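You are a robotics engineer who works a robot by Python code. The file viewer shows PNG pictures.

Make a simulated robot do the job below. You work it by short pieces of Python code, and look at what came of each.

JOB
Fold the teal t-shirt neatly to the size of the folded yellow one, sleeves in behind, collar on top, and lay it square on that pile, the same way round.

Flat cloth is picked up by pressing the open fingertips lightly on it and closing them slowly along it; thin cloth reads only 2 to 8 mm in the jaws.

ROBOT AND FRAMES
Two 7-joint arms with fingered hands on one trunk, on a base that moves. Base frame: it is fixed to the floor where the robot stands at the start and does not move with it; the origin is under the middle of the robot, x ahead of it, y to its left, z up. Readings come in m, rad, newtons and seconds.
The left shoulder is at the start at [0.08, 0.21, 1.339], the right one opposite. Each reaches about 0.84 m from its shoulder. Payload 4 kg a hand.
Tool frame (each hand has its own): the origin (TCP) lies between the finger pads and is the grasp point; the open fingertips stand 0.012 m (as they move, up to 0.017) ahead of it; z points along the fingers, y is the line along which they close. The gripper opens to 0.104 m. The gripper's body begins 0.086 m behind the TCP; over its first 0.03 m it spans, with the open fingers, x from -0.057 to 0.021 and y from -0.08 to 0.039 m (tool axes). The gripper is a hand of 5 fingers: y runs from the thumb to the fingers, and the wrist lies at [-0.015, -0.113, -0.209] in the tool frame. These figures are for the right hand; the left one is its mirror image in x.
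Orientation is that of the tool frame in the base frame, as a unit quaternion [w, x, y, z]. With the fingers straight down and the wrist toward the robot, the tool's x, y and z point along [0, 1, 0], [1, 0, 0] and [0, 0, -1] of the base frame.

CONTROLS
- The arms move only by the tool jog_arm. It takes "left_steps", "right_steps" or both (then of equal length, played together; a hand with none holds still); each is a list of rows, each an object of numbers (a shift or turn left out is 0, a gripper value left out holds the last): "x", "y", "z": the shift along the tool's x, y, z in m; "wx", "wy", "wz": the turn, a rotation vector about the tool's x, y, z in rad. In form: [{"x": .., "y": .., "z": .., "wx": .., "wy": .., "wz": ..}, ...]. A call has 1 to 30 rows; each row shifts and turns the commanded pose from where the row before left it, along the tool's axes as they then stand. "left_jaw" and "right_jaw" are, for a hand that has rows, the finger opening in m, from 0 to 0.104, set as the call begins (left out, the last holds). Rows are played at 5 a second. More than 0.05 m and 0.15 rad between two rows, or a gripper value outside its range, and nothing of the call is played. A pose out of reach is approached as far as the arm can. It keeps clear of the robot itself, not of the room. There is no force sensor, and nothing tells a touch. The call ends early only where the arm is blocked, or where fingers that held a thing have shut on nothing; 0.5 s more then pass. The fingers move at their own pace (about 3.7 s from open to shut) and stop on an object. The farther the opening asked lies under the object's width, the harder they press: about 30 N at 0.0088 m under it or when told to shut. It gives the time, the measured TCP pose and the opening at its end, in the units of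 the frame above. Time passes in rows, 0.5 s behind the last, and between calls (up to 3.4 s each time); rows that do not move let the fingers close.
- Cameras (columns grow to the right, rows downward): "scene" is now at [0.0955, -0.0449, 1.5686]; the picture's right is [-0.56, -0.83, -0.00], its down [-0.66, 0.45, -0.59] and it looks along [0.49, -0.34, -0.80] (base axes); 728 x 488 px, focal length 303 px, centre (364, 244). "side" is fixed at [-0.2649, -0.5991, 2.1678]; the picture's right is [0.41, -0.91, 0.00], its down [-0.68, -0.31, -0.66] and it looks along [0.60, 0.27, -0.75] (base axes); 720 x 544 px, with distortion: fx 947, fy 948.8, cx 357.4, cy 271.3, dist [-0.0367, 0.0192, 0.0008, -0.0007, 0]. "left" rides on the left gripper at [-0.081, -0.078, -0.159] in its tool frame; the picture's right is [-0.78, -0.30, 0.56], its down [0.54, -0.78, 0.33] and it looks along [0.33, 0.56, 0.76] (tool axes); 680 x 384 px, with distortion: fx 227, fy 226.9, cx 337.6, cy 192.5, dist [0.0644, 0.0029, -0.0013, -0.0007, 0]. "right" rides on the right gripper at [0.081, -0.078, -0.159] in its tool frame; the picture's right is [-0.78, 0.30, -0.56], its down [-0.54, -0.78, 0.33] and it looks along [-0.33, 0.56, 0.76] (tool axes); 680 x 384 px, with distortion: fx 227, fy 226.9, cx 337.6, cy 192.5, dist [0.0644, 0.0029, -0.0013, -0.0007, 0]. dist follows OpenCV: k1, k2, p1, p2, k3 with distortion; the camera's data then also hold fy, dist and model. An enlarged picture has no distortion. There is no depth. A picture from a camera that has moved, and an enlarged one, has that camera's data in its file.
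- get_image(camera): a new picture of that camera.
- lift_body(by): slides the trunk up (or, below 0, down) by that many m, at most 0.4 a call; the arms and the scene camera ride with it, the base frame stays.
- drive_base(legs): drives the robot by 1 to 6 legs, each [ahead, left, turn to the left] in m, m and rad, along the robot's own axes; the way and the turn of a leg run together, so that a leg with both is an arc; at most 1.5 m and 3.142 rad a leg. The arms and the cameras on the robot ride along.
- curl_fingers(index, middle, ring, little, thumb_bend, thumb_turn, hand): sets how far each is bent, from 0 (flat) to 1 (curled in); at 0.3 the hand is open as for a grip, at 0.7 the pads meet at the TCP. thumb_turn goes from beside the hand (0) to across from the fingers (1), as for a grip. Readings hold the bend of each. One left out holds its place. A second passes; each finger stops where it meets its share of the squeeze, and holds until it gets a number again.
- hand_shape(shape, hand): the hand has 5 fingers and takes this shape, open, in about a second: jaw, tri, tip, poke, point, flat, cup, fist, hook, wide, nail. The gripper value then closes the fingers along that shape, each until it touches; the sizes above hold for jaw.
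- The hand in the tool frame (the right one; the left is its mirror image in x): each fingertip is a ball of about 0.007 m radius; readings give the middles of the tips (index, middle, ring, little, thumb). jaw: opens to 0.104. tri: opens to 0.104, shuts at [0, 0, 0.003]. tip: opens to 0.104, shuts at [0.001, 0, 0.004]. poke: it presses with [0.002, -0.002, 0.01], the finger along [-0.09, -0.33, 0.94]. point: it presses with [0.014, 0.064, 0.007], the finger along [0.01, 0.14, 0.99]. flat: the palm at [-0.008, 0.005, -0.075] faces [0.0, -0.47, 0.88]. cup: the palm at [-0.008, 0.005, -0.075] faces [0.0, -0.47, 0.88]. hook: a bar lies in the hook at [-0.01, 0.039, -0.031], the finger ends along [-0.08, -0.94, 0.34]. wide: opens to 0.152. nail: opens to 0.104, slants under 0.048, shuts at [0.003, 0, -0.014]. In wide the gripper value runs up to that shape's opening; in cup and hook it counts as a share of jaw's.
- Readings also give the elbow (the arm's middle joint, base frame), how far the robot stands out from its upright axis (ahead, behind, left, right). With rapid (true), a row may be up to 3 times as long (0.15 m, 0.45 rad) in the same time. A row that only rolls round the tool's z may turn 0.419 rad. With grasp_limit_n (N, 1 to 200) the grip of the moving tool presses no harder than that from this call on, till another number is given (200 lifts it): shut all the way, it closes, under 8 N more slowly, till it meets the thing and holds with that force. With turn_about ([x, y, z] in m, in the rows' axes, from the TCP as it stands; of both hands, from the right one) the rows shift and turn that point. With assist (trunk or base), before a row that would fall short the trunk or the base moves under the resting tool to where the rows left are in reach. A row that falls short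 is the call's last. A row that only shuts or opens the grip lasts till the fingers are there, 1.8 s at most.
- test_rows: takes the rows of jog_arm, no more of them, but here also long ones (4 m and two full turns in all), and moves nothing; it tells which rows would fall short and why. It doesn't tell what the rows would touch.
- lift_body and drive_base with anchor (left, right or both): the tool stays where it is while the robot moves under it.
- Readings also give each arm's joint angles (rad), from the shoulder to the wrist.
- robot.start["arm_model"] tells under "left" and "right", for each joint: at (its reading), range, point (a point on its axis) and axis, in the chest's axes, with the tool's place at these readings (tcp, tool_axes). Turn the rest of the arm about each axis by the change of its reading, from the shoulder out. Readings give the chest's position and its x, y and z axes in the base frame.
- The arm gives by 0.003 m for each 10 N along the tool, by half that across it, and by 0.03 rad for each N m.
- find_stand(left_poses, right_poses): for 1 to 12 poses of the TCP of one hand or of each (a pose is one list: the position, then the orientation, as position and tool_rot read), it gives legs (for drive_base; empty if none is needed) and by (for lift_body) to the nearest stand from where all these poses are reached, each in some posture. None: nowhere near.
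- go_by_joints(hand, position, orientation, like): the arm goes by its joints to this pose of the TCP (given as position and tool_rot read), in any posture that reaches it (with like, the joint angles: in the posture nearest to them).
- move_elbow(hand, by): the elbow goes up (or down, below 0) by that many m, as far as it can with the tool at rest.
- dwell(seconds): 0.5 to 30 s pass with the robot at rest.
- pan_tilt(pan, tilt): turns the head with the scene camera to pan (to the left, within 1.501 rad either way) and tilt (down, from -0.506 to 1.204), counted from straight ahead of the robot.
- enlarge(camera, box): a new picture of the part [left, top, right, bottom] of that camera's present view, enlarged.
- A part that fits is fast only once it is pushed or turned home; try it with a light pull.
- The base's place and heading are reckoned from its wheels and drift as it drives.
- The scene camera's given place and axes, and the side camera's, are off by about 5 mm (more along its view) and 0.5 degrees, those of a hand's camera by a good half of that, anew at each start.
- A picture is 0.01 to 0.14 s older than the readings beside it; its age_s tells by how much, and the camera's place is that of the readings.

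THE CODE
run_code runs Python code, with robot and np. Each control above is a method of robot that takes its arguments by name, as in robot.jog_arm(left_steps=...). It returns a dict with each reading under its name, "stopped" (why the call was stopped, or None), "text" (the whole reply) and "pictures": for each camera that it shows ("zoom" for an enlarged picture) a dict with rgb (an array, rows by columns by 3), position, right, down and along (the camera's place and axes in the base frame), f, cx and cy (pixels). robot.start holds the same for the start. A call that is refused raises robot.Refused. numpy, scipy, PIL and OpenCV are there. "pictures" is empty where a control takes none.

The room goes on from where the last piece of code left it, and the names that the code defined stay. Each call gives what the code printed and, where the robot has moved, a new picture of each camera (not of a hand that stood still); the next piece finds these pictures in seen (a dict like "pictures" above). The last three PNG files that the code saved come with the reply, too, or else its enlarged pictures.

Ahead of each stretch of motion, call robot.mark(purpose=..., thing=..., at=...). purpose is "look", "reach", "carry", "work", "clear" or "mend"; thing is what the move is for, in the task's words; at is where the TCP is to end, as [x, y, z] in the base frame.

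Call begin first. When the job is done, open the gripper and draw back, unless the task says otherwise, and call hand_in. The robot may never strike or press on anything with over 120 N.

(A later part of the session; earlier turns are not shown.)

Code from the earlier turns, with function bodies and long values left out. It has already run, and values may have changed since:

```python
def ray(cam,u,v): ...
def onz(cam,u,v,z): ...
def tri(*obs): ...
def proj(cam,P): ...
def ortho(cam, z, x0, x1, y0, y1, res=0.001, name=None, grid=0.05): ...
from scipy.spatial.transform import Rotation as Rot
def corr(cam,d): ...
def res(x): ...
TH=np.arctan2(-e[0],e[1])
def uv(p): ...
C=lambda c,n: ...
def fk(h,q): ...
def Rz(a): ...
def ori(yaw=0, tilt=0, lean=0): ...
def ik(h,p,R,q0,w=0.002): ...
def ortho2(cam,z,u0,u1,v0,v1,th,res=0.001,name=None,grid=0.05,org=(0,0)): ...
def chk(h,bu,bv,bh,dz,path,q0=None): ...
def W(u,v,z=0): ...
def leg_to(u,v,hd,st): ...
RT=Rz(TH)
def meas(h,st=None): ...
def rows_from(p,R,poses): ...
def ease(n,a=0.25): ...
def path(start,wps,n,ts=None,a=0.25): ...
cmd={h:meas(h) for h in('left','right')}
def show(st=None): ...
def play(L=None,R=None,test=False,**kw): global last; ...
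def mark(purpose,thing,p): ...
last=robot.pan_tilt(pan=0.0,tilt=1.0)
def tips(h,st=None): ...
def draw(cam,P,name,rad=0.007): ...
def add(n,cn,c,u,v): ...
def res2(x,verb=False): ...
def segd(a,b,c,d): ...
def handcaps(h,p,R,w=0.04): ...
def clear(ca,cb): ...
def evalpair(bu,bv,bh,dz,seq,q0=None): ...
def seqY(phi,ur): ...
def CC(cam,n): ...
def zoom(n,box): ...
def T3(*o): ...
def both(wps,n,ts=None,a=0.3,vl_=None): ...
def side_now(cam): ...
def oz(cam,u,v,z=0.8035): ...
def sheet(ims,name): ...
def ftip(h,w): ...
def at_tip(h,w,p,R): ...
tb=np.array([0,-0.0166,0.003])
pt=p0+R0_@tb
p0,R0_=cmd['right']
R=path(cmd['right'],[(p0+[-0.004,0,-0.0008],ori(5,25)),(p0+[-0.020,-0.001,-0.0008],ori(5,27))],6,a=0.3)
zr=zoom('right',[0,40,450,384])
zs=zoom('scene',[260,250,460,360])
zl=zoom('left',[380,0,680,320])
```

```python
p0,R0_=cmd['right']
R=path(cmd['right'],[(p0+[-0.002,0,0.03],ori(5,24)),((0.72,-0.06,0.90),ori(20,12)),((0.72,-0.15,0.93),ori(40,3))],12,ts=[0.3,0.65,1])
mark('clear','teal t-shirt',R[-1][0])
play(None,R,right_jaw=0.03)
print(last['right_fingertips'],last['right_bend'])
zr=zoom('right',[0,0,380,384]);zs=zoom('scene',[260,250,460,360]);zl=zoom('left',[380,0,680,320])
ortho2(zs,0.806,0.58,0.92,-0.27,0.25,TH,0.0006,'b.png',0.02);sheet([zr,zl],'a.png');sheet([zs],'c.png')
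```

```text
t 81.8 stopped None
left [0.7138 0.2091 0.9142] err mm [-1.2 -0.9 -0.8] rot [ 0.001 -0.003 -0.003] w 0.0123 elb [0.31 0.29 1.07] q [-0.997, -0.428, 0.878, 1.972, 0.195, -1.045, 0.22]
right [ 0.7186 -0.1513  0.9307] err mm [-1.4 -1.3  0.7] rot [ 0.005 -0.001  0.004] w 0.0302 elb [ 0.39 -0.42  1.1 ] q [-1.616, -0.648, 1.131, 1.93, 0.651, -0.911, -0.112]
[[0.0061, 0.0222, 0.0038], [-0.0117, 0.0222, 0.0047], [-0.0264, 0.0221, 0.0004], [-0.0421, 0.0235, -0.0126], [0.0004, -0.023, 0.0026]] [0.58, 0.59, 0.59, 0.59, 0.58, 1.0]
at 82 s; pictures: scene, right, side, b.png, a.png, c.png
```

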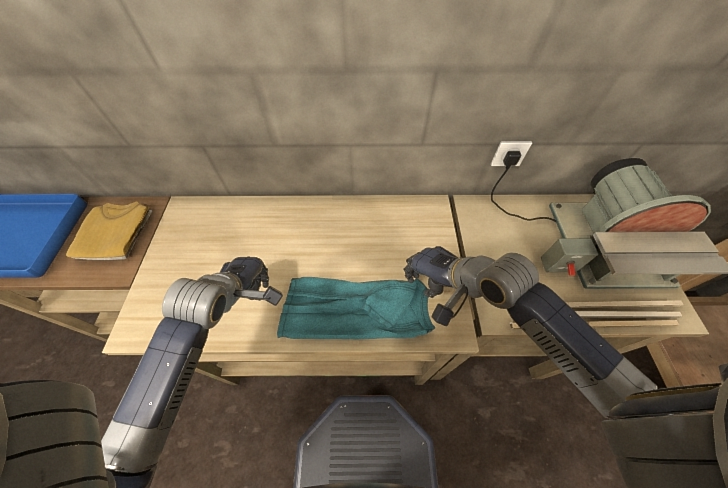

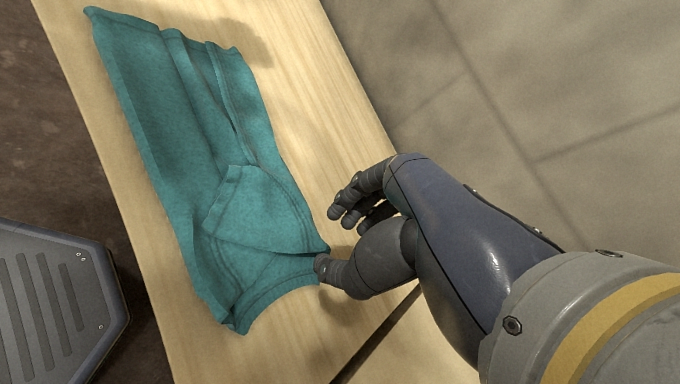

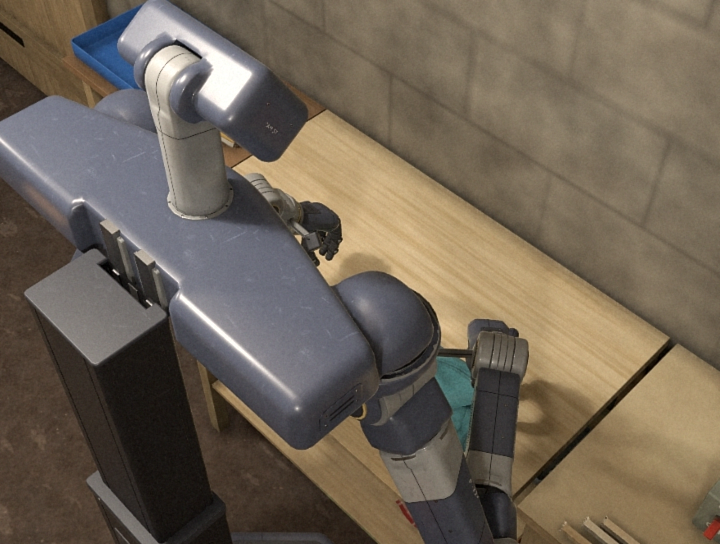

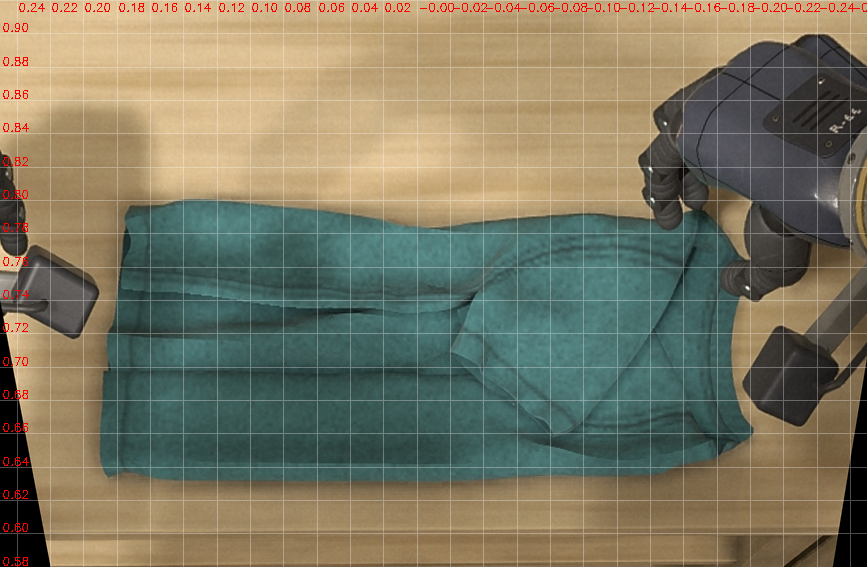

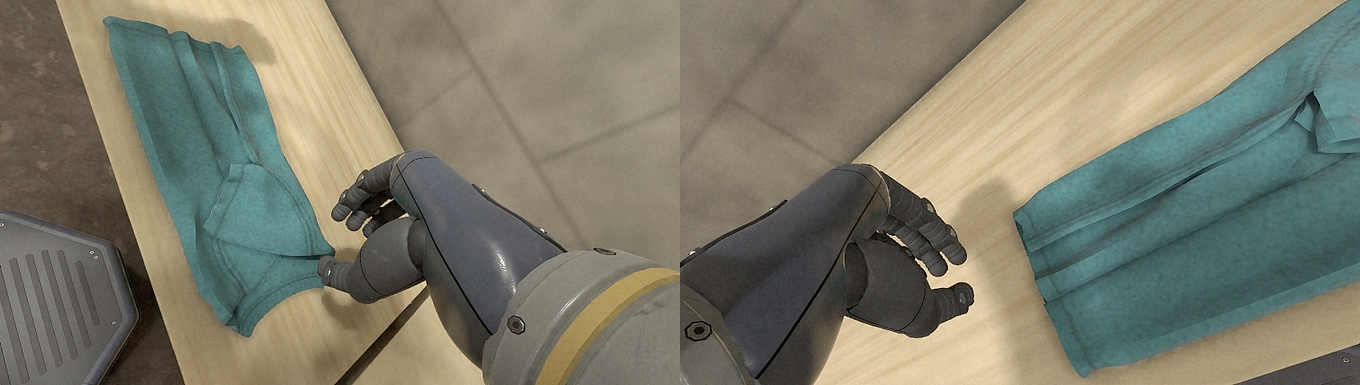

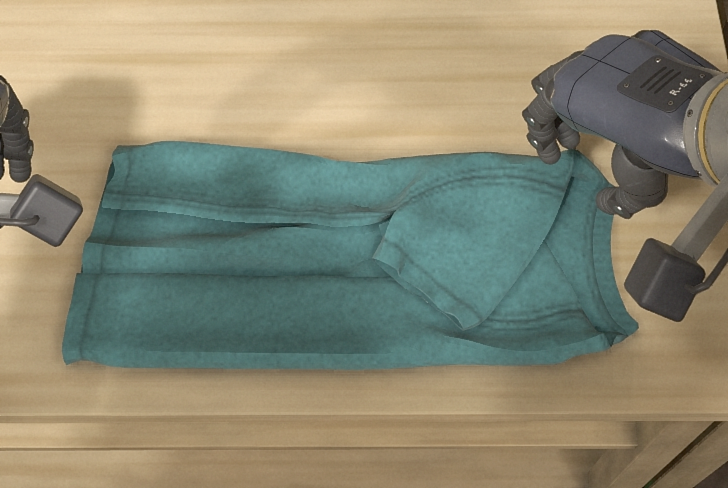

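```python
w=0.07
Ol=ori(-5,-12)
L=path(cmd['left'],[at_tip('left',w,(0.752,0.03,0.885),Ol),at_tip('left',w,(0.756,-0.001,0.83),Ol),at_tip('left',w,(0.756,-0.001,0.8118),Ol)],13,ts=[0.6,0.88,1],a=0.35)
R=path(cmd['right'],[((0.715,-0.16,0.88),ori(90,18))],13)
L2=path(L[-1],[at_tip('left',w,(0.785,-0.002,0.8118),Ol)],7,a=0.3);R2=[R[-1]]*7
print(min(clear(handcaps('left',*a,w),handcaps('right',*b,0.02)) for a,b in zip(L+L2,R+R2)))
play(L+L2,R+R2,test=True)
mark('mend','teal t-shirt',L2[-1][0])
play(L+L2,R+R2,left_jaw=w,right_jaw=0.013)
print((RT.T@tips('left').T).T)
zr=zoom('right',[0,0,480,384]);zs=zoom('scene',[260,250,460,360]);zl=zoom('left',[280,40,680,384])
ortho2(zs,0.806,0.58,0.92,-0.27,0.25,TH,0.0006,'b.png',0.02);sheet([zr,zl],'a.png')
```

```text
0.05170169381307947
every row is in reach
left fingertips at the last pose, as now bent (base frame): [[0.699, -0.286, 0.818], [0.707, -0.271, 0.818], [0.716, -0.256, 0.821], [0.725, -0.245, 0.833], [0.678, -0.269, 0.824]]
right fingertips at the last pose, as now bent (base frame): [[0.607, -0.389, 0.883], [0.623, -0.395, 0.883], [0.638, -0.402, 0.886], [0.651, -0.409, 0.899], [0.597, -0.431, 0.87]]
t 89.2 stopped None
left [ 0.7437 -0.0019  0.8245] err mm [-0.7 -1.1 -0. ] rot [-0.002 -0.006 -0.002] w 0.0701 elb [0.4  0.14 1.04] q [-1.143, 0.175, 0.712, 1.412, -0.272, -1.129, 0.38]
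right [ 0.7138 -0.1609  0.8798] err mm [-1.2 -0.9 -0.2] rot [ 0.008 -0.004 -0.001] w 0.0138 elb [ 0.43 -0.26  1.04] q [0.555, 0.202, -0.316, 1.318, 1.009, -1.73, -1.761]
[[ 0.7834 -0.0116  0.8125]
 [ 0.7847  0.0056  0.8126]
 [ 0.7862  0.0222  0.8146]
 [ 0.7904  0.0371  0.8283]
 [ 0.7012  0.0024  0.8294]]
at 89 s; pictures: scene, right, left, side, b.png, a.png
```

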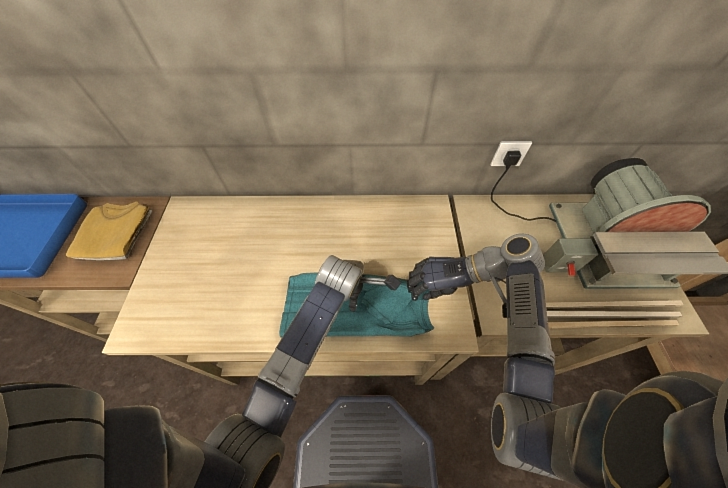

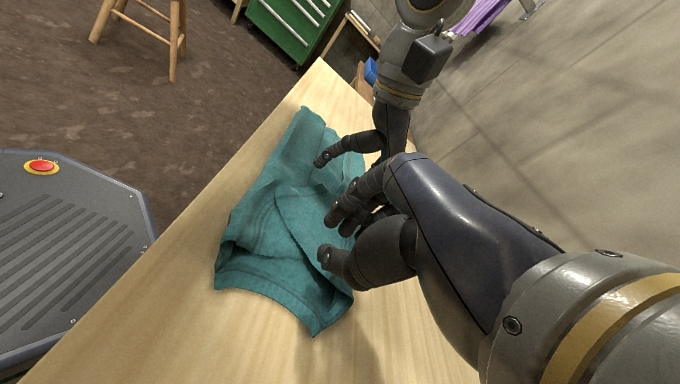

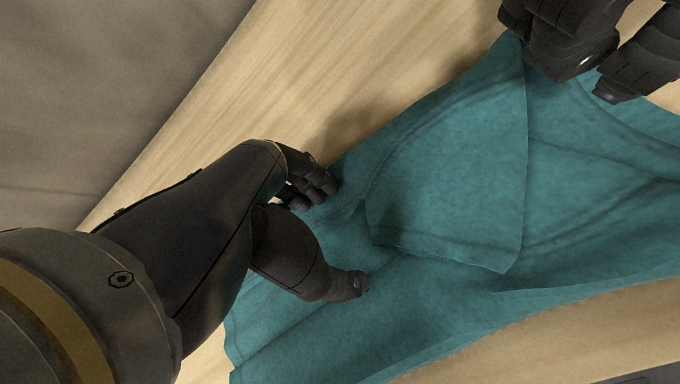

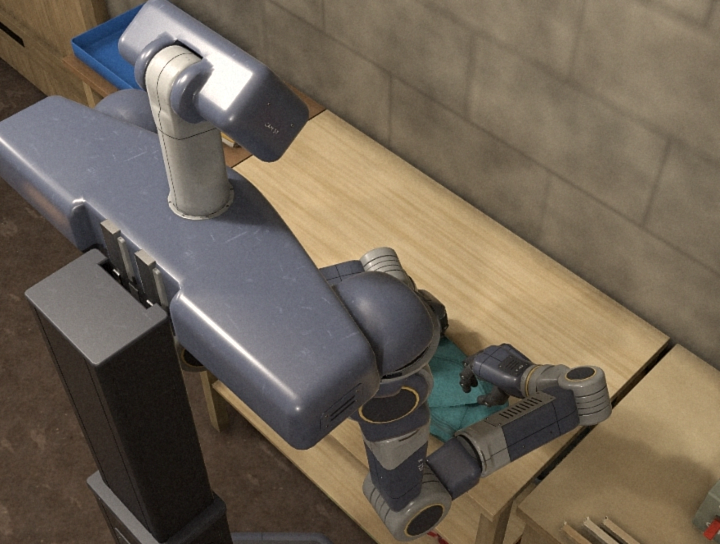

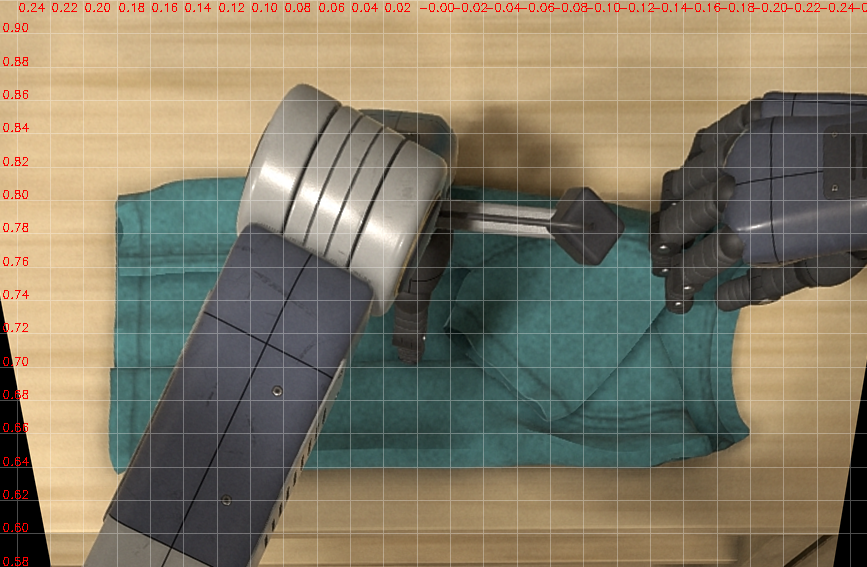

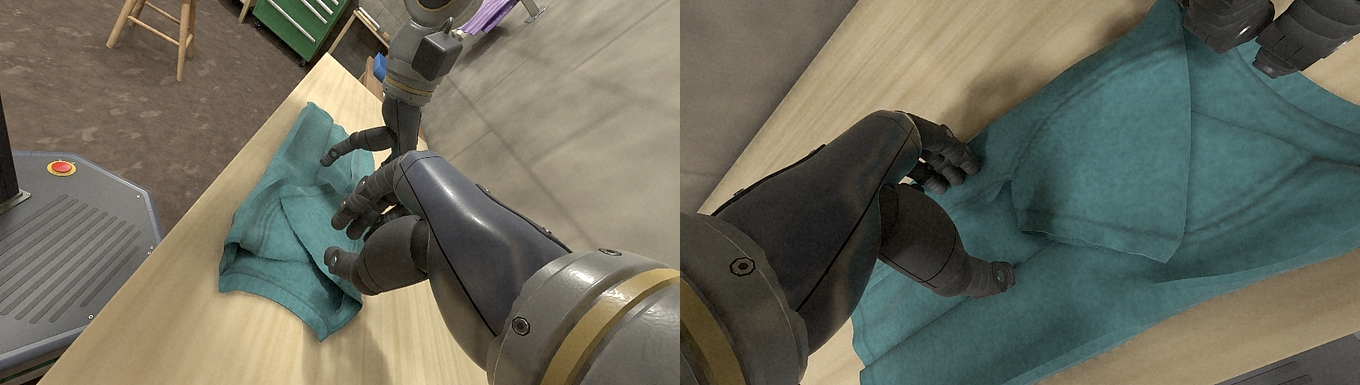

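```python
TB=np.array([0,-0.014,0.0026])
def at_thumb(p,R): return (np.array(p,float)-R@TB,R)
hp=np.array([0.728,0.155]);nk=np.array([0.717,-0.158])
def rigid(s,ur_end=0.607,v_end=-0.02):
    ang=-s*(np.pi/2+np.arctan2((hp-nk)[0],(hp-nk)[1])*0)
    return ang
def rotpaths(n,tot,piv,shift,yl0,yl1,yr0,yr1,z,tl=15,tr=22):
    L=[];R=[]
    for s in ease(n,0.2):
        M=Rz(np.radians(tot)*s)[:2,:2]
        a=piv+M@(hp-piv)+shift*s;b=piv+M@(nk-piv)+shift*s
        L.append(at_thumb((*a,z),ori(yl0+(yl1-yl0)*s,tl)));R.append(at_thumb((*b,z),ori(yr0+(yr1-yr0)*s,tr)))
    return L,R
L,R=rotpaths(24,-89,np.array([0.72,-0.07]),np.array([0.0,0.05]),35,-50,90,1,0.808)
q0={h:np.array(last[h+'_joint angles']) for h in cmd}
for i in(0,6,12,18,23):
    print(i,L[i][0],R[i][0],evalpair(0.3205,-0.026,0.55,0,[(*L[i],*R[i])],q0))
p0,R0_=cmd['left']
Lh=path(cmd['left'],[(p0+[0,0,0.035],ori(-3,-9)),((0.735,0.09,0.885),ori(18,6)),at_thumb((0.728,0.155,0.85),ori(35,15))],14,ts=[0.25,0.62,1])
mark('reach','teal t-shirt',Lh[-1][0])
play(Lh[:4]+[],None) if False else None
play(Lh,None,test=True)
play(Lh,None)
zs=zoom('scene',[260,250,460,360]);ortho2(zs,0.806,0.58,0.92,-0.27,0.25,TH,0.0006,'b.png',0.02);
```

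```text
0 [0.743  0.1626 0.8141] [ 0.7155 -0.1453  0.8157] (0.0, 0.43, 0.5, 0.135)
6 [0.8272 0.15   0.8141] [ 0.6878 -0.1261  0.8157] (0.0, 0.66, 0.45, 0.134)
12 [0.9072 0.0969 0.8141] [ 0.6608 -0.0903  0.8157] (0.0, 0.63, 0.5, 0.134)
18 [0.9496 0.0155 0.8141] [ 0.6459 -0.0449  0.8157] (0.0, 0.52, 0.56, 0.115)
23 [ 0.9534 -0.0339  0.8141] [ 0.644  -0.0183  0.8157] (0.0, 0.25, 0.59, 0.132)
every row is in reach
left fingertips at the last pose, as now bent (base frame): [[0.787, -0.116, 0.863], [0.784, -0.101, 0.863], [0.779, -0.084, 0.866], [0.771, -0.072, 0.878], [0.706, -0.131, 0.842]]
t 92.6 stopped None
left [0.7378 0.1616 0.8558] err mm [-0.7 -0.8 -0.3] rot [-0.001 -0.002 -0.003] w 0.0701 elb [0.36 0.26 1.05] q [-1.215, -0.246, 0.555, 1.635, -0.787, -1.232, 1.492]
right [ 0.7139 -0.1606  0.8798] err mm [-1.1 -0.6 -0.2] rot [ 0.008 -0.004 -0.001] w 0.0138 elb [ 0.43 -0.26  1.04] q [0.555, 0.204, -0.316, 1.316, 1.009, -1.728, -1.763]
at 93 s; pictures: scene, left, side, b.png
```

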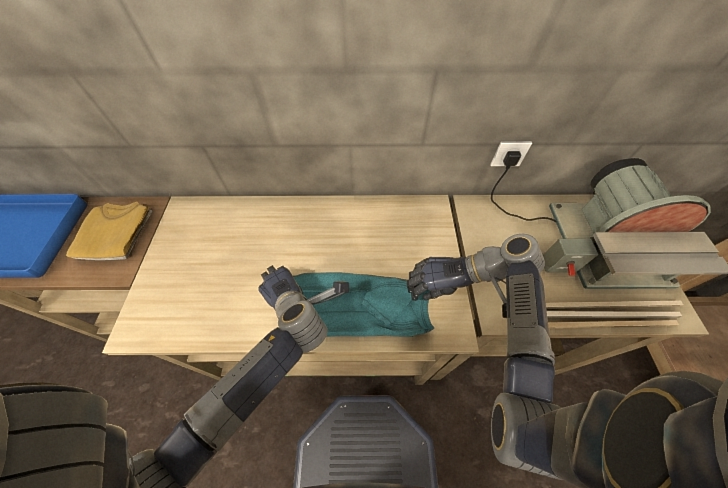

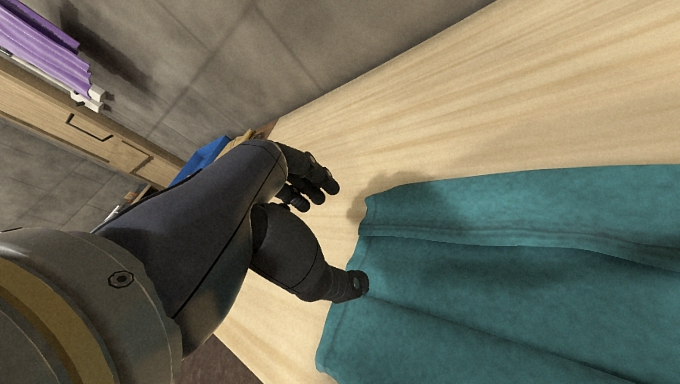

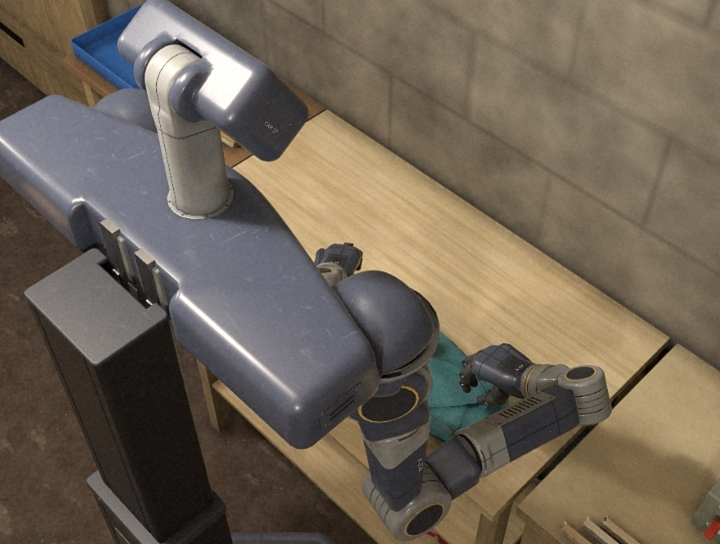

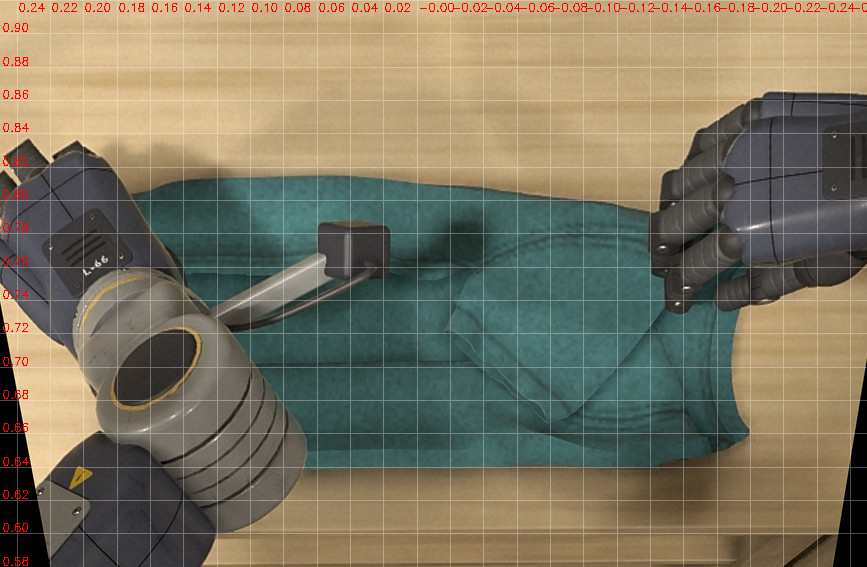

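```python
TBL=np.array([0,-0.0225,0.0026]);TBR=np.array([0,-0.014,0.0026])
hp=np.array([0.728,0.155]);nk=np.array([0.718,-0.153])
piv=np.array([0.72,-0.065]);shift=np.array([-0.010,0.045]);tot=-88.2
def rp(s,z=0.8083,du=0):
    M=Rz(np.radians(tot)*s)[:2,:2]
    a=piv+M@(hp-piv)+shift*s+[du,0];b=piv+M@(nk-piv)+shift*s+[du,0]
    Ol=ori(35-83*s,15);Or=ori(90-88*s,22)
    return (np.r_[a,z]-Ol@TBL,Ol),(np.r_[b,z]-Or@TBR,Or)
a,b=rp(0);a1,b1=rp(0,0.825)
L=path(cmd['left'],[a1,a],7,ts=[0.7,1],a=0.4);R=path(cmd['right'],[b1,b],7,ts=[0.7,1],a=0.4)
mark('reach','teal t-shirt',a[0])
play(L,R,left_jaw=0.03)
for h in cmd: print((RT.T@tips(h).T).T)
pp=[rp(s) for s in ease(10,0.3)*0.36]
allp=[rp(s) for s in np.linspace(0.05,1,20)]
play([p[0] for p in allp],[p[1] for p in allp],test=True)
mark('work','teal t-shirt',pp[-1][0][0])
play([p[0] for p in pp],[p[1] for p in pp])
zs=zoom('scene',[250,220,470,370]);ortho2(zs,0.806,0.55,0.98,-0.27,0.25,TH,0.0006,'b.png',0.02);
```

```text
t 94.4 stopped None
left [0.744  0.1649 0.8179] err mm [-1.2 -2.2  1.3] rot [-0.001 -0.002 -0.004] w 0.0295 elb [0.36 0.25 1.05] q [-1.201, -0.211, 0.572, 1.485, -0.836, -1.122, 1.564]
right [ 0.717  -0.1422  0.8173] err mm [-1.  -1.2  1.3] rot [ 0.008 -0.004  0.003] w 0.0138 elb [ 0.45 -0.27  1.04] q [0.499, 0.244, -0.318, 1.016, 1.08, -1.578, -1.957]
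[[0.7656 0.1734 0.8197]
 [0.7561 0.1862 0.8203]
 [0.746  0.2007 0.8226]
 [0.7366 0.2118 0.8357]
 [0.7272 0.1533 0.8094]]
[[ 0.7118 -0.1272  0.8195]
 [ 0.7278 -0.1281  0.819 ]
 [ 0.7435 -0.1282  0.8216]
 [ 0.7602 -0.1315  0.8344]
 [ 0.7173 -0.153   0.8108]]
every row is in reach
left fingertips at the last pose, as now bent (base frame): [[0.866, -0.405, 0.819], [0.882, -0.399, 0.819], [0.898, -0.393, 0.822], [0.911, -0.387, 0.835], [0.857, -0.364, 0.809]]
right fingertips at the last pose, as now bent (base frame): [[0.597, -0.251, 0.818], [0.59, -0.267, 0.817], [0.585, -0.282, 0.82], [0.576, -0.296, 0.833], [0.57, -0.248, 0.809]]
t 96.9 stopped None
left [0.8593 0.1344 0.8189] err mm [-0.7 -1.5  2.3] rot [-0.002 -0.002  0.001] w 0.0303 elb [0.4  0.16 1.04] q [-0.962, 0.119, 0.906, 1.269, -0.382, -0.456, 0.36]
right [ 0.6741 -0.1138  0.818 ] err mm [-0.6 -1.4  2. ] rot [ 0.001 -0.001  0.002] w 0.0131 elb [ 0.32 -0.18  1.06] q [0.635, -0.272, -0.279, 1.477, 1.031, -1.204, -1.78]
at 97 s; pictures: scene, right, left, side, b.png
```

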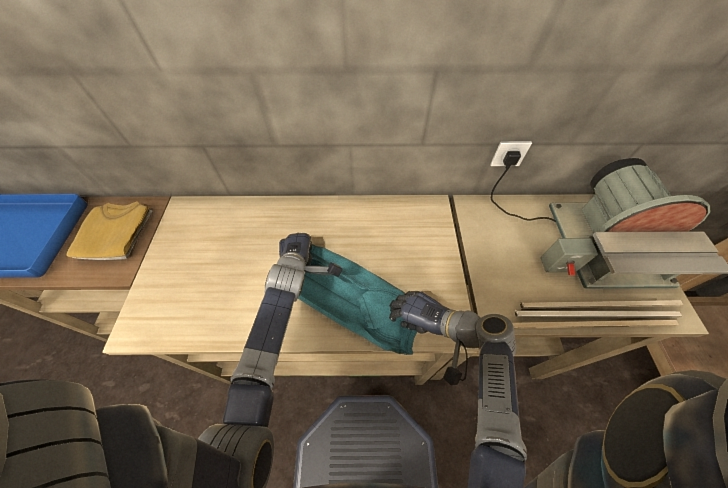

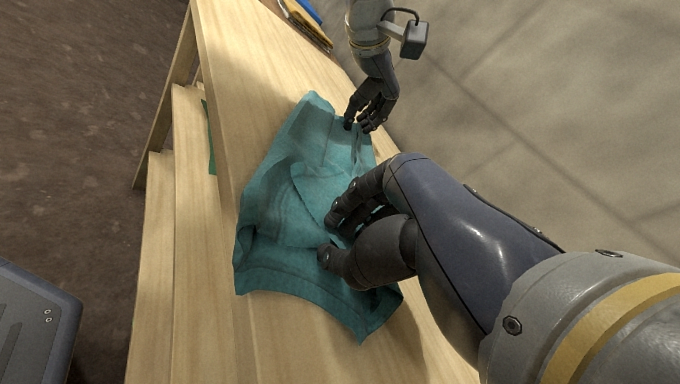

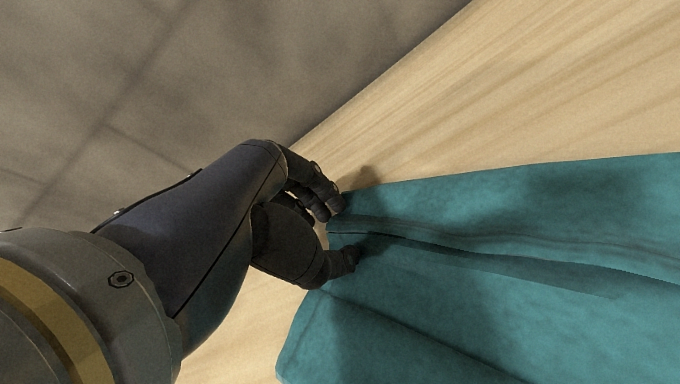

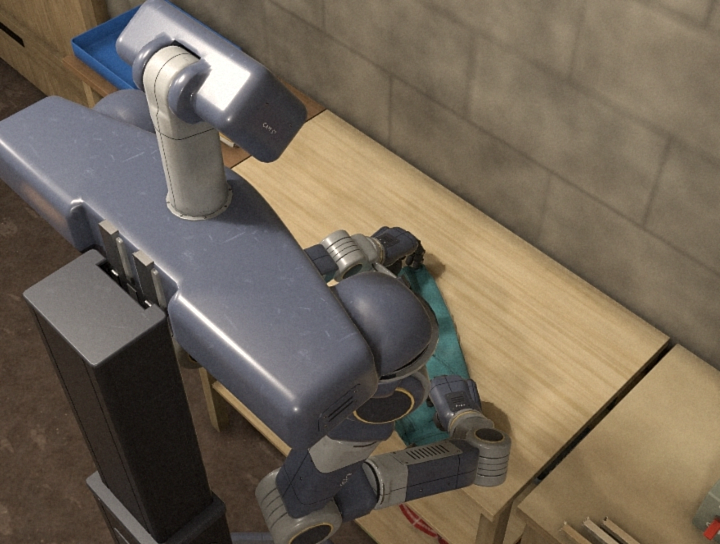

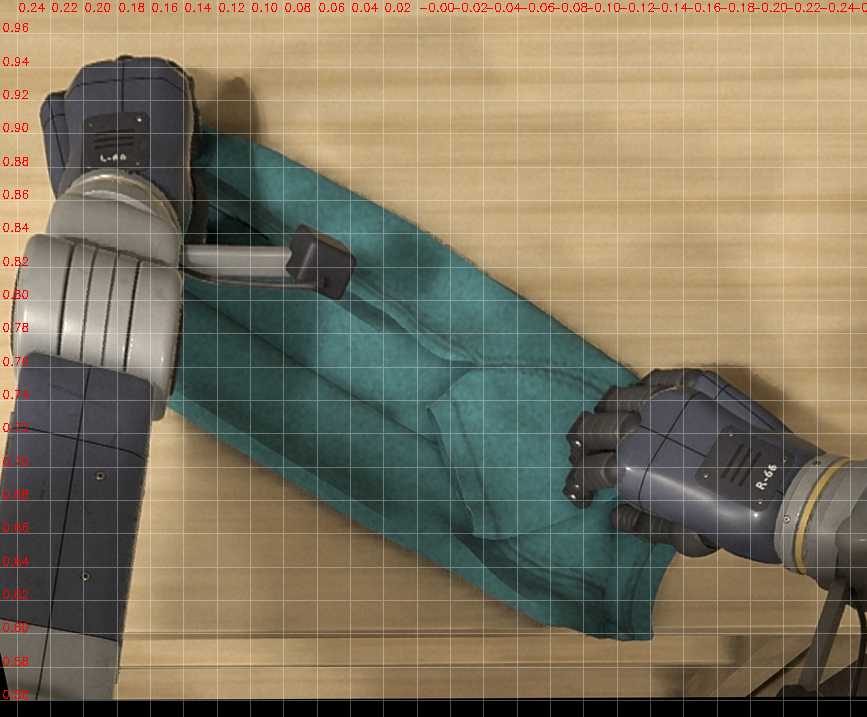

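```python
show()
pp=[rp(0.36+0.64*s) for s in ease(16,0.2)]
du=0.602-(pp[-1][1][0]+pp[-1][1][1]@TBR)[0];print(du)
pp+=[rp(1,du=du*s) for s in ease(4,0.3)]
mark('work','teal t-shirt',pp[-1][0][0])
play([p[0] for p in pp],[p[1] for p in pp])
for h in cmd: print((RT.T@tips(h).T).T[4])
zs=zoom('scene',[270,220,470,400]);ortho2(zs,0.806,0.52,1.0,-0.22,0.2,TH,0.0006,'b.png',0.02);
```

```text
t 96.9 stopped None
left [0.8593 0.1344 0.8189] err mm [-0.7 -1.5  2.3] rot [-0.002 -0.002  0.001] w 0.0303 elb [0.4  0.16 1.04] q [-0.962, 0.119, 0.906, 1.269, -0.382, -0.456, 0.36]
right [ 0.6741 -0.1138  0.818 ] err mm [-0.6 -1.4  2. ] rot [ 0.001 -0.001  0.002] w 0.0131 elb [ 0.32 -0.18  1.06] q [0.635, -0.272, -0.279, 1.477, 1.031, -1.204, -1.78]
-0.019980601169659384
t 102.5 stopped None
left [ 0.9252 -0.0372  0.8182] err mm [ 1.  -0.5  1.6] rot [0.001 0.001 0.   ] w 0.0311 elb [0.54 0.12 1.08] q [-0.377, 0.607, 0.426, 0.625, 0.714, -0.691, -1.347]
right [ 0.6128 -0.0206  0.8169] err mm [-1.2 -0.2  0.9] rot [ 0.001 -0.006  0.   ] w 0.0146 elb [ 0.21 -0.19  1.11] q [0.312, -0.66, -0.766, 1.459, 1.168, 0.518, -1.368]
[ 0.9108 -0.022   0.81  ]
[ 0.5973 -0.0198  0.8065]
at 103 s; pictures: scene, right, left, side, b.png
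```

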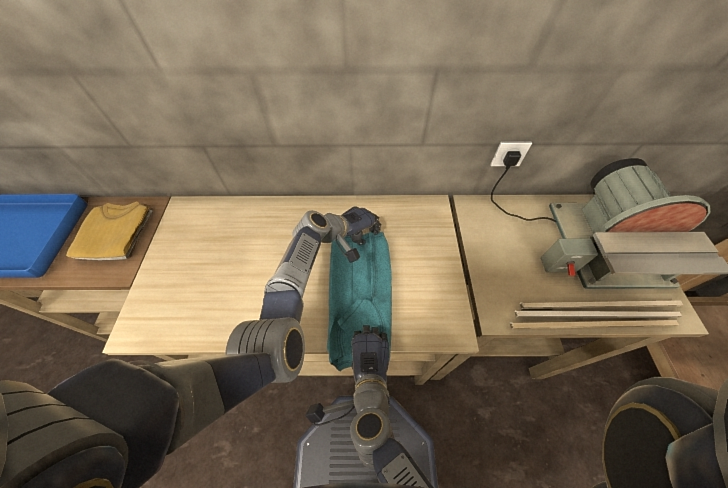

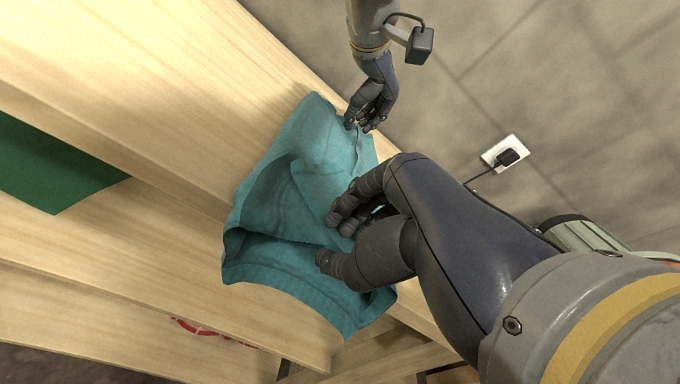

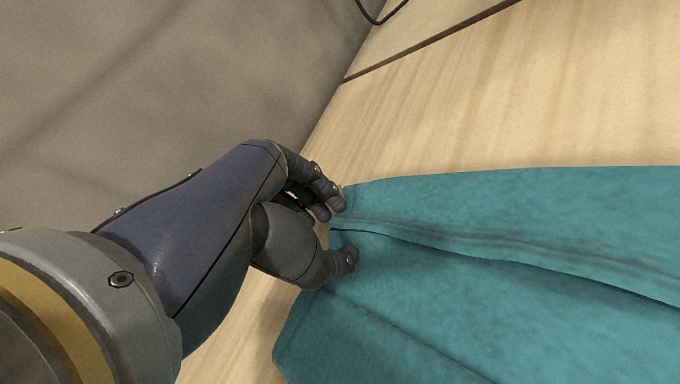

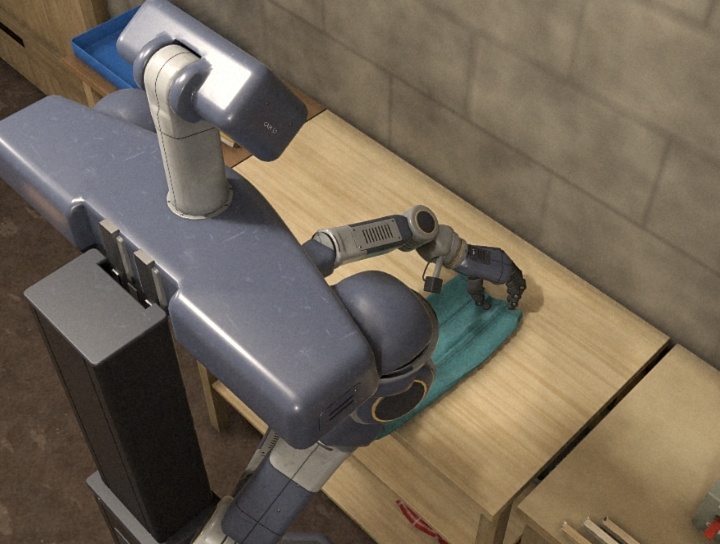

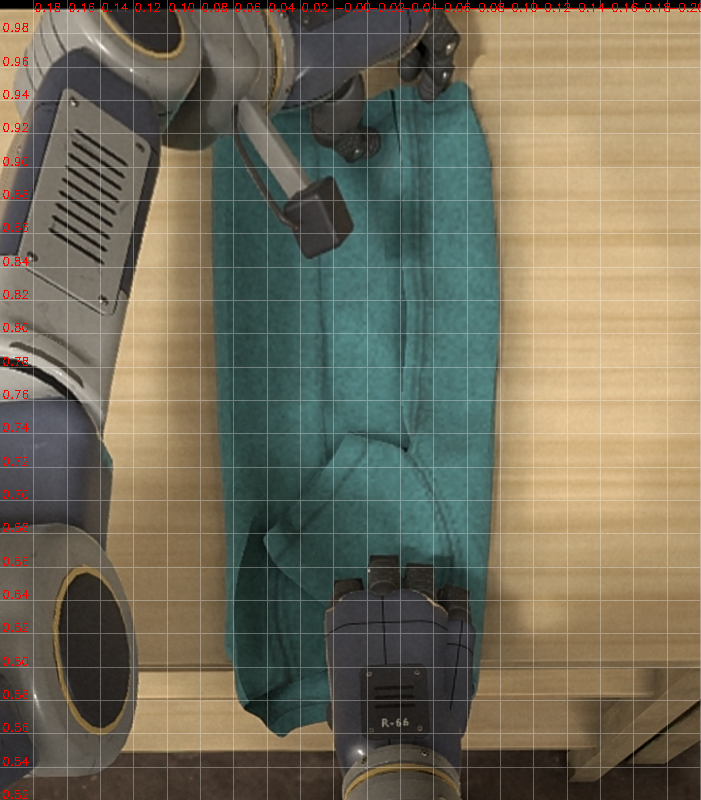

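```python
def sw(h,tilt,lean=24,yaw=0): return ori(yaw,tilt)@Rot.from_rotvec([0,np.radians(lean if h=='right' else -lean),0]).as_matrix()
pl,Rl=cmd['left'];pr,Rr=cmd['right']
L=path(cmd['left'],[(pl+[-0.003,0.003,0.035],ori(-46,15)),((0.78,0.08,0.91),sw('left',25,10,-25)),((0.60,0.10,0.885),sw('left',48,20,-5)),((0.525,0.062,0.83),sw('left',60))],22,ts=[0.13,0.45,0.78,1])
R=path(cmd['right'],[(pr+[-0.006,0,0.03],ori(2,24)),((0.575,-0.075,0.875),sw('right',38,12)),((0.54,-0.095,0.86),sw('right',52,20)),((0.525,-0.092,0.83),sw('right',60))],22,ts=[0.15,0.45,0.75,1])
print(min(clear(handcaps('left',*a,0.06),handcaps('right',*b,0.06)) for a,b in zip(L,R)))
r=play(L,R,test=True)
```

```text
0.08334788836000312
every row is in reach
left fingertips at the last pose, as now bent (base frame): [[0.519, -0.148, 0.848], [0.53, -0.135, 0.845], [0.54, -0.121, 0.843], [0.543, -0.102, 0.848], [0.501, -0.134, 0.808]]
right fingertips at the last pose, as now bent (base frame): [[0.463, -0.276, 0.841], [0.463, -0.292, 0.837], [0.461, -0.308, 0.835], [0.45, -0.325, 0.84], [0.449, -0.276, 0.815]]
at 103 s; pictures: scene, side
```

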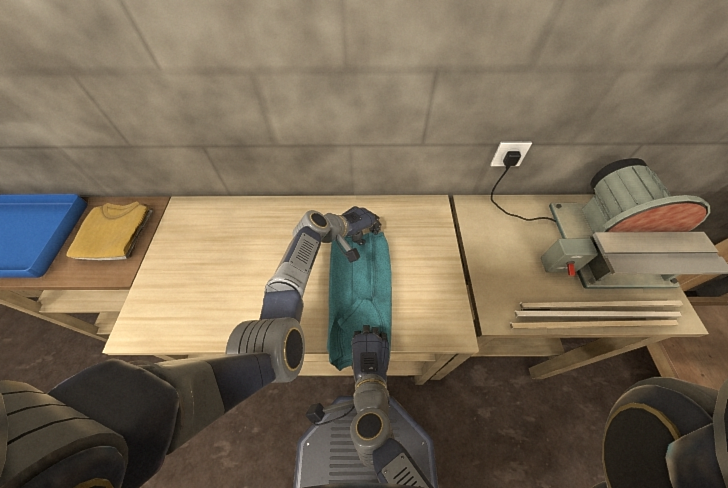

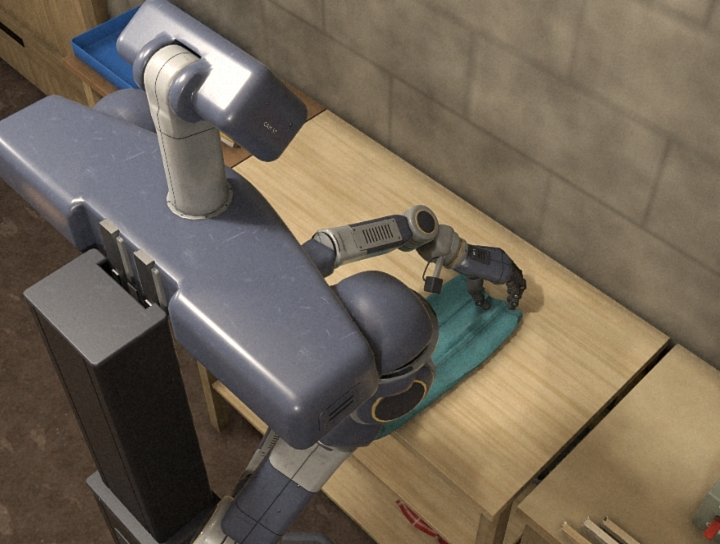

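```python
mark('reach','teal t-shirt',L[-1][0])
play(L[:6],R[:6])
play(L[6:],R[6:],left_jaw=0.06,right_jaw=0.06)
zs=zoom('scene',[300,290,430,400]);zl=zoom('left',[280,60,560,300]);zr=zoom('right',[120,60,400,300])
zs0=zoom('scene',[270,220,470,400]);ortho2(zs0,0.806,0.52,1.0,-0.22,0.2,TH,0.0006,'b.png',0.02);
sheet([zl,zr],'a.png');sheet([zs],'c.png')
```

```text
t 105.2 stopped None
left [ 0.8997 -0.0112  0.8736] err mm [-0.3 -0.5 -0.4] rot [-0.002 -0.001 -0.   ] w 0.0311 elb [0.48 0.13 1.06] q [-0.459, 0.393, 0.445, 1.082, 0.661, -0.791, -1.042]
right [ 0.6018 -0.028   0.8564] err mm [-0.5 -0.9  0.5] rot [0.005 0.001 0.   ] w 0.0138 elb [ 0.19 -0.23  1.12] q [0.12, -0.714, -0.682, 1.587, 1.094, 0.557, -1.239]
t 109.3 stopped None
left [0.5247 0.0605 0.8292] err mm [-0.3 -1.5 -0.8] rot [-0.003 -0.     0.004] w 0.0588 elb [0.22 0.1  1.11] q [0.422, -0.621, 0.07, 0.894, 2.346, -1.567, -2.705]
right [ 0.5237 -0.0935  0.8293] err mm [-1.3 -1.5 -0.7] rot [ 0.001 -0.005  0.004] w 0.0594 elb [ 0.28 -0.34  1.08] q [-0.623, -0.499, -0.422, 0.874, 0.607, 1.515, -0.194]
at 109 s; pictures: scene, right, left, side, b.png, a.png, c.png
```

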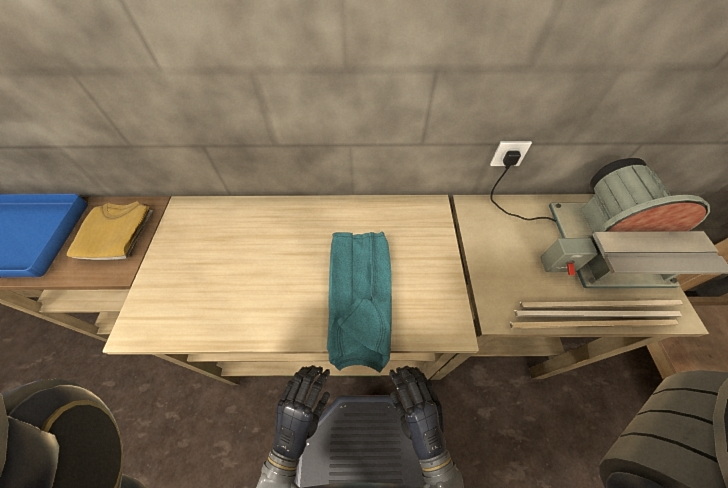

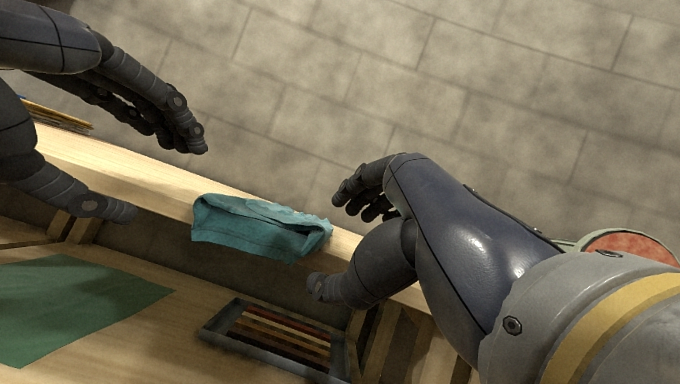

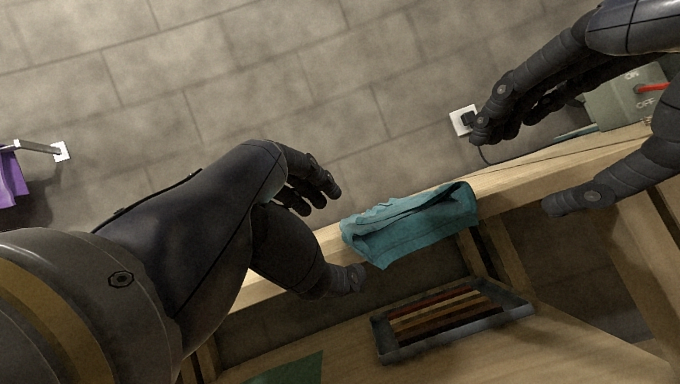

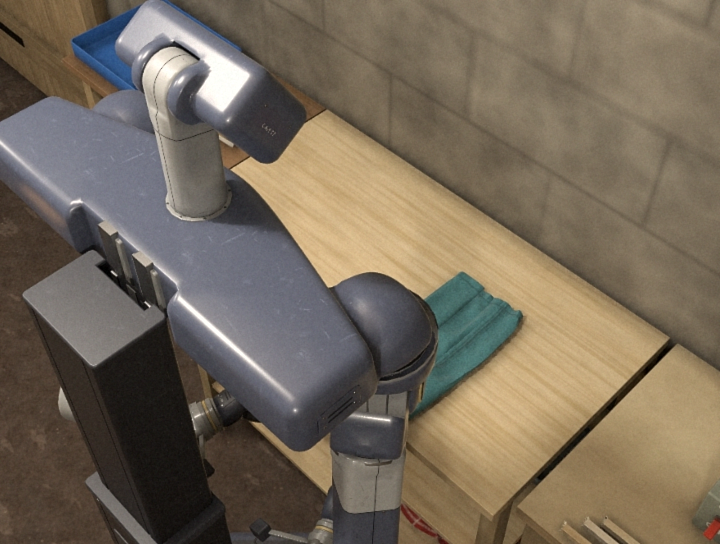

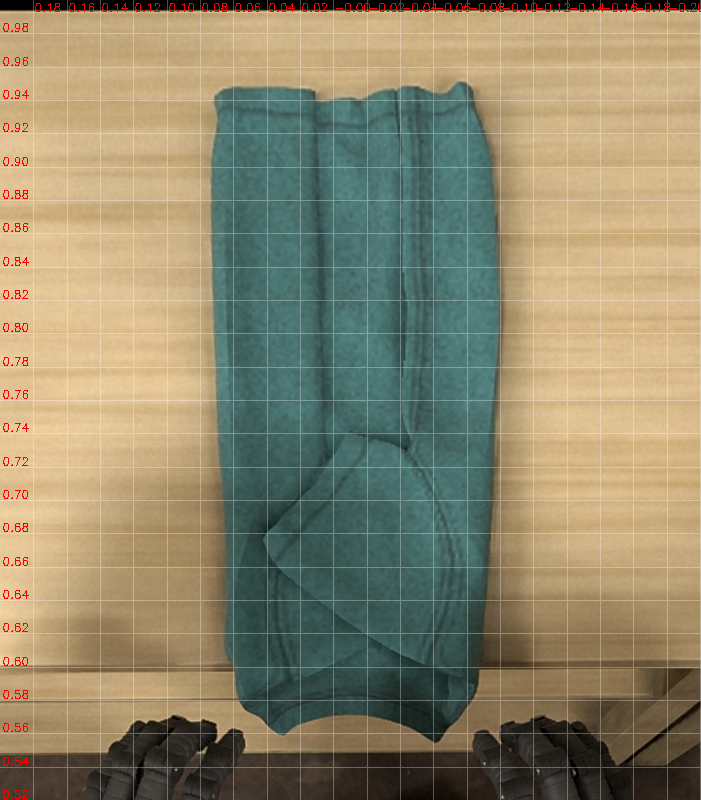

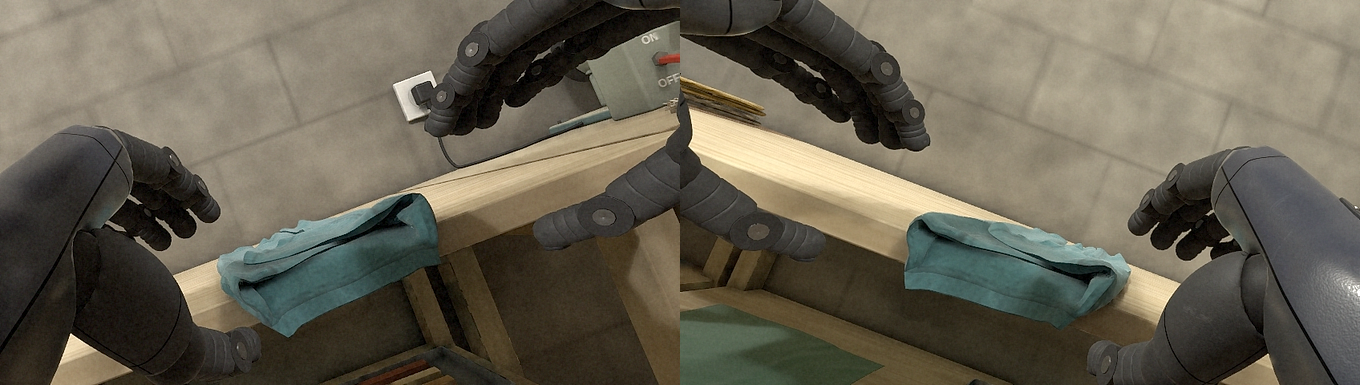

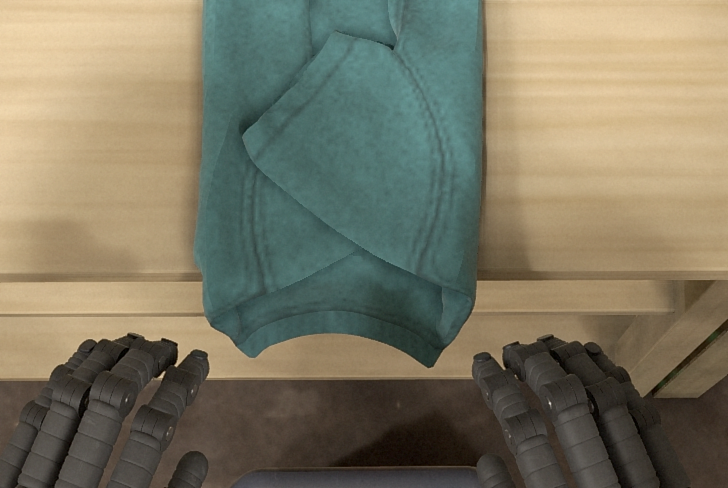

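```python
print('colL',T3((zs,252,358),(zl,288,336),(zr,225,288)))
print('colR',T3((zs,431,368),(zl,437,264),(zr,378,329)))
print('shL',T3((zs,210,322),(zr,228,238)),T3((zs,210,322),(zl,232,290)))
print('shR',T3((zs,474,303),(zr,448,270)),T3((zs,474,303),(zl,430,205)))
print('flapR',T3((zs,441,287),(zl,405,197),(zr,415,262)))
print('edge',oz(zs,100,273,0.8005),oz(zs,600,271,0.8005),oz(zs,100,281,0.775))
print('hem',oz(zs0,*proj(zs0,RT@np.array([0.945,0.0,0.806]))[0]))
for h in cmd: print((RT.T@tips(h).T).T)
Yz=zoom('scene',[55,190,165,270]);Yr=zoom('right',[0,80,120,150])
```

```text
colL (array([0.5637, 0.0345, 0.7741]), [0.0012, 0.0004, 0.0011])
colR (array([ 0.5578, -0.0627,  0.785 ]), [0.0006, 0.0005, 0.0002])
shL (array([0.5777, 0.0542, 0.7997]), [0.0004, 0.0004]) (array([0.5756, 0.0553, 0.8098]), [0.0019, 0.0019])
shR (array([ 0.5813, -0.0873,  0.8306]), [0.0031, 0.0031]) (array([ 0.5842, -0.0856,  0.8159]), [0.0004, 0.0004])
flapR (array([ 0.5877, -0.0693,  0.8271]), [0.0028, 0.0045, 0.0023])
edge [0.6024 0.1158 0.8005] [ 0.6045 -0.1554  0.8005] [0.6039 0.1203 0.775 ]
hem [0.9467 0.0001 0.8035]
[[0.5446 0.0531 0.8607]
 [0.5494 0.0702 0.8574]
 [0.554  0.0855 0.8551]
 [0.549  0.1056 0.8601]
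 [0.5077 0.0599 0.7946]]
[[ 0.5432 -0.086   0.8609]
 [ 0.5491 -0.1015  0.8567]
 [ 0.5523 -0.119   0.8569]
 [ 0.5483 -0.1371  0.8616]
 [ 0.5067 -0.0917  0.7951]]
at 109 s; pictures: 166_zoom.png, 167_zoom.png
```

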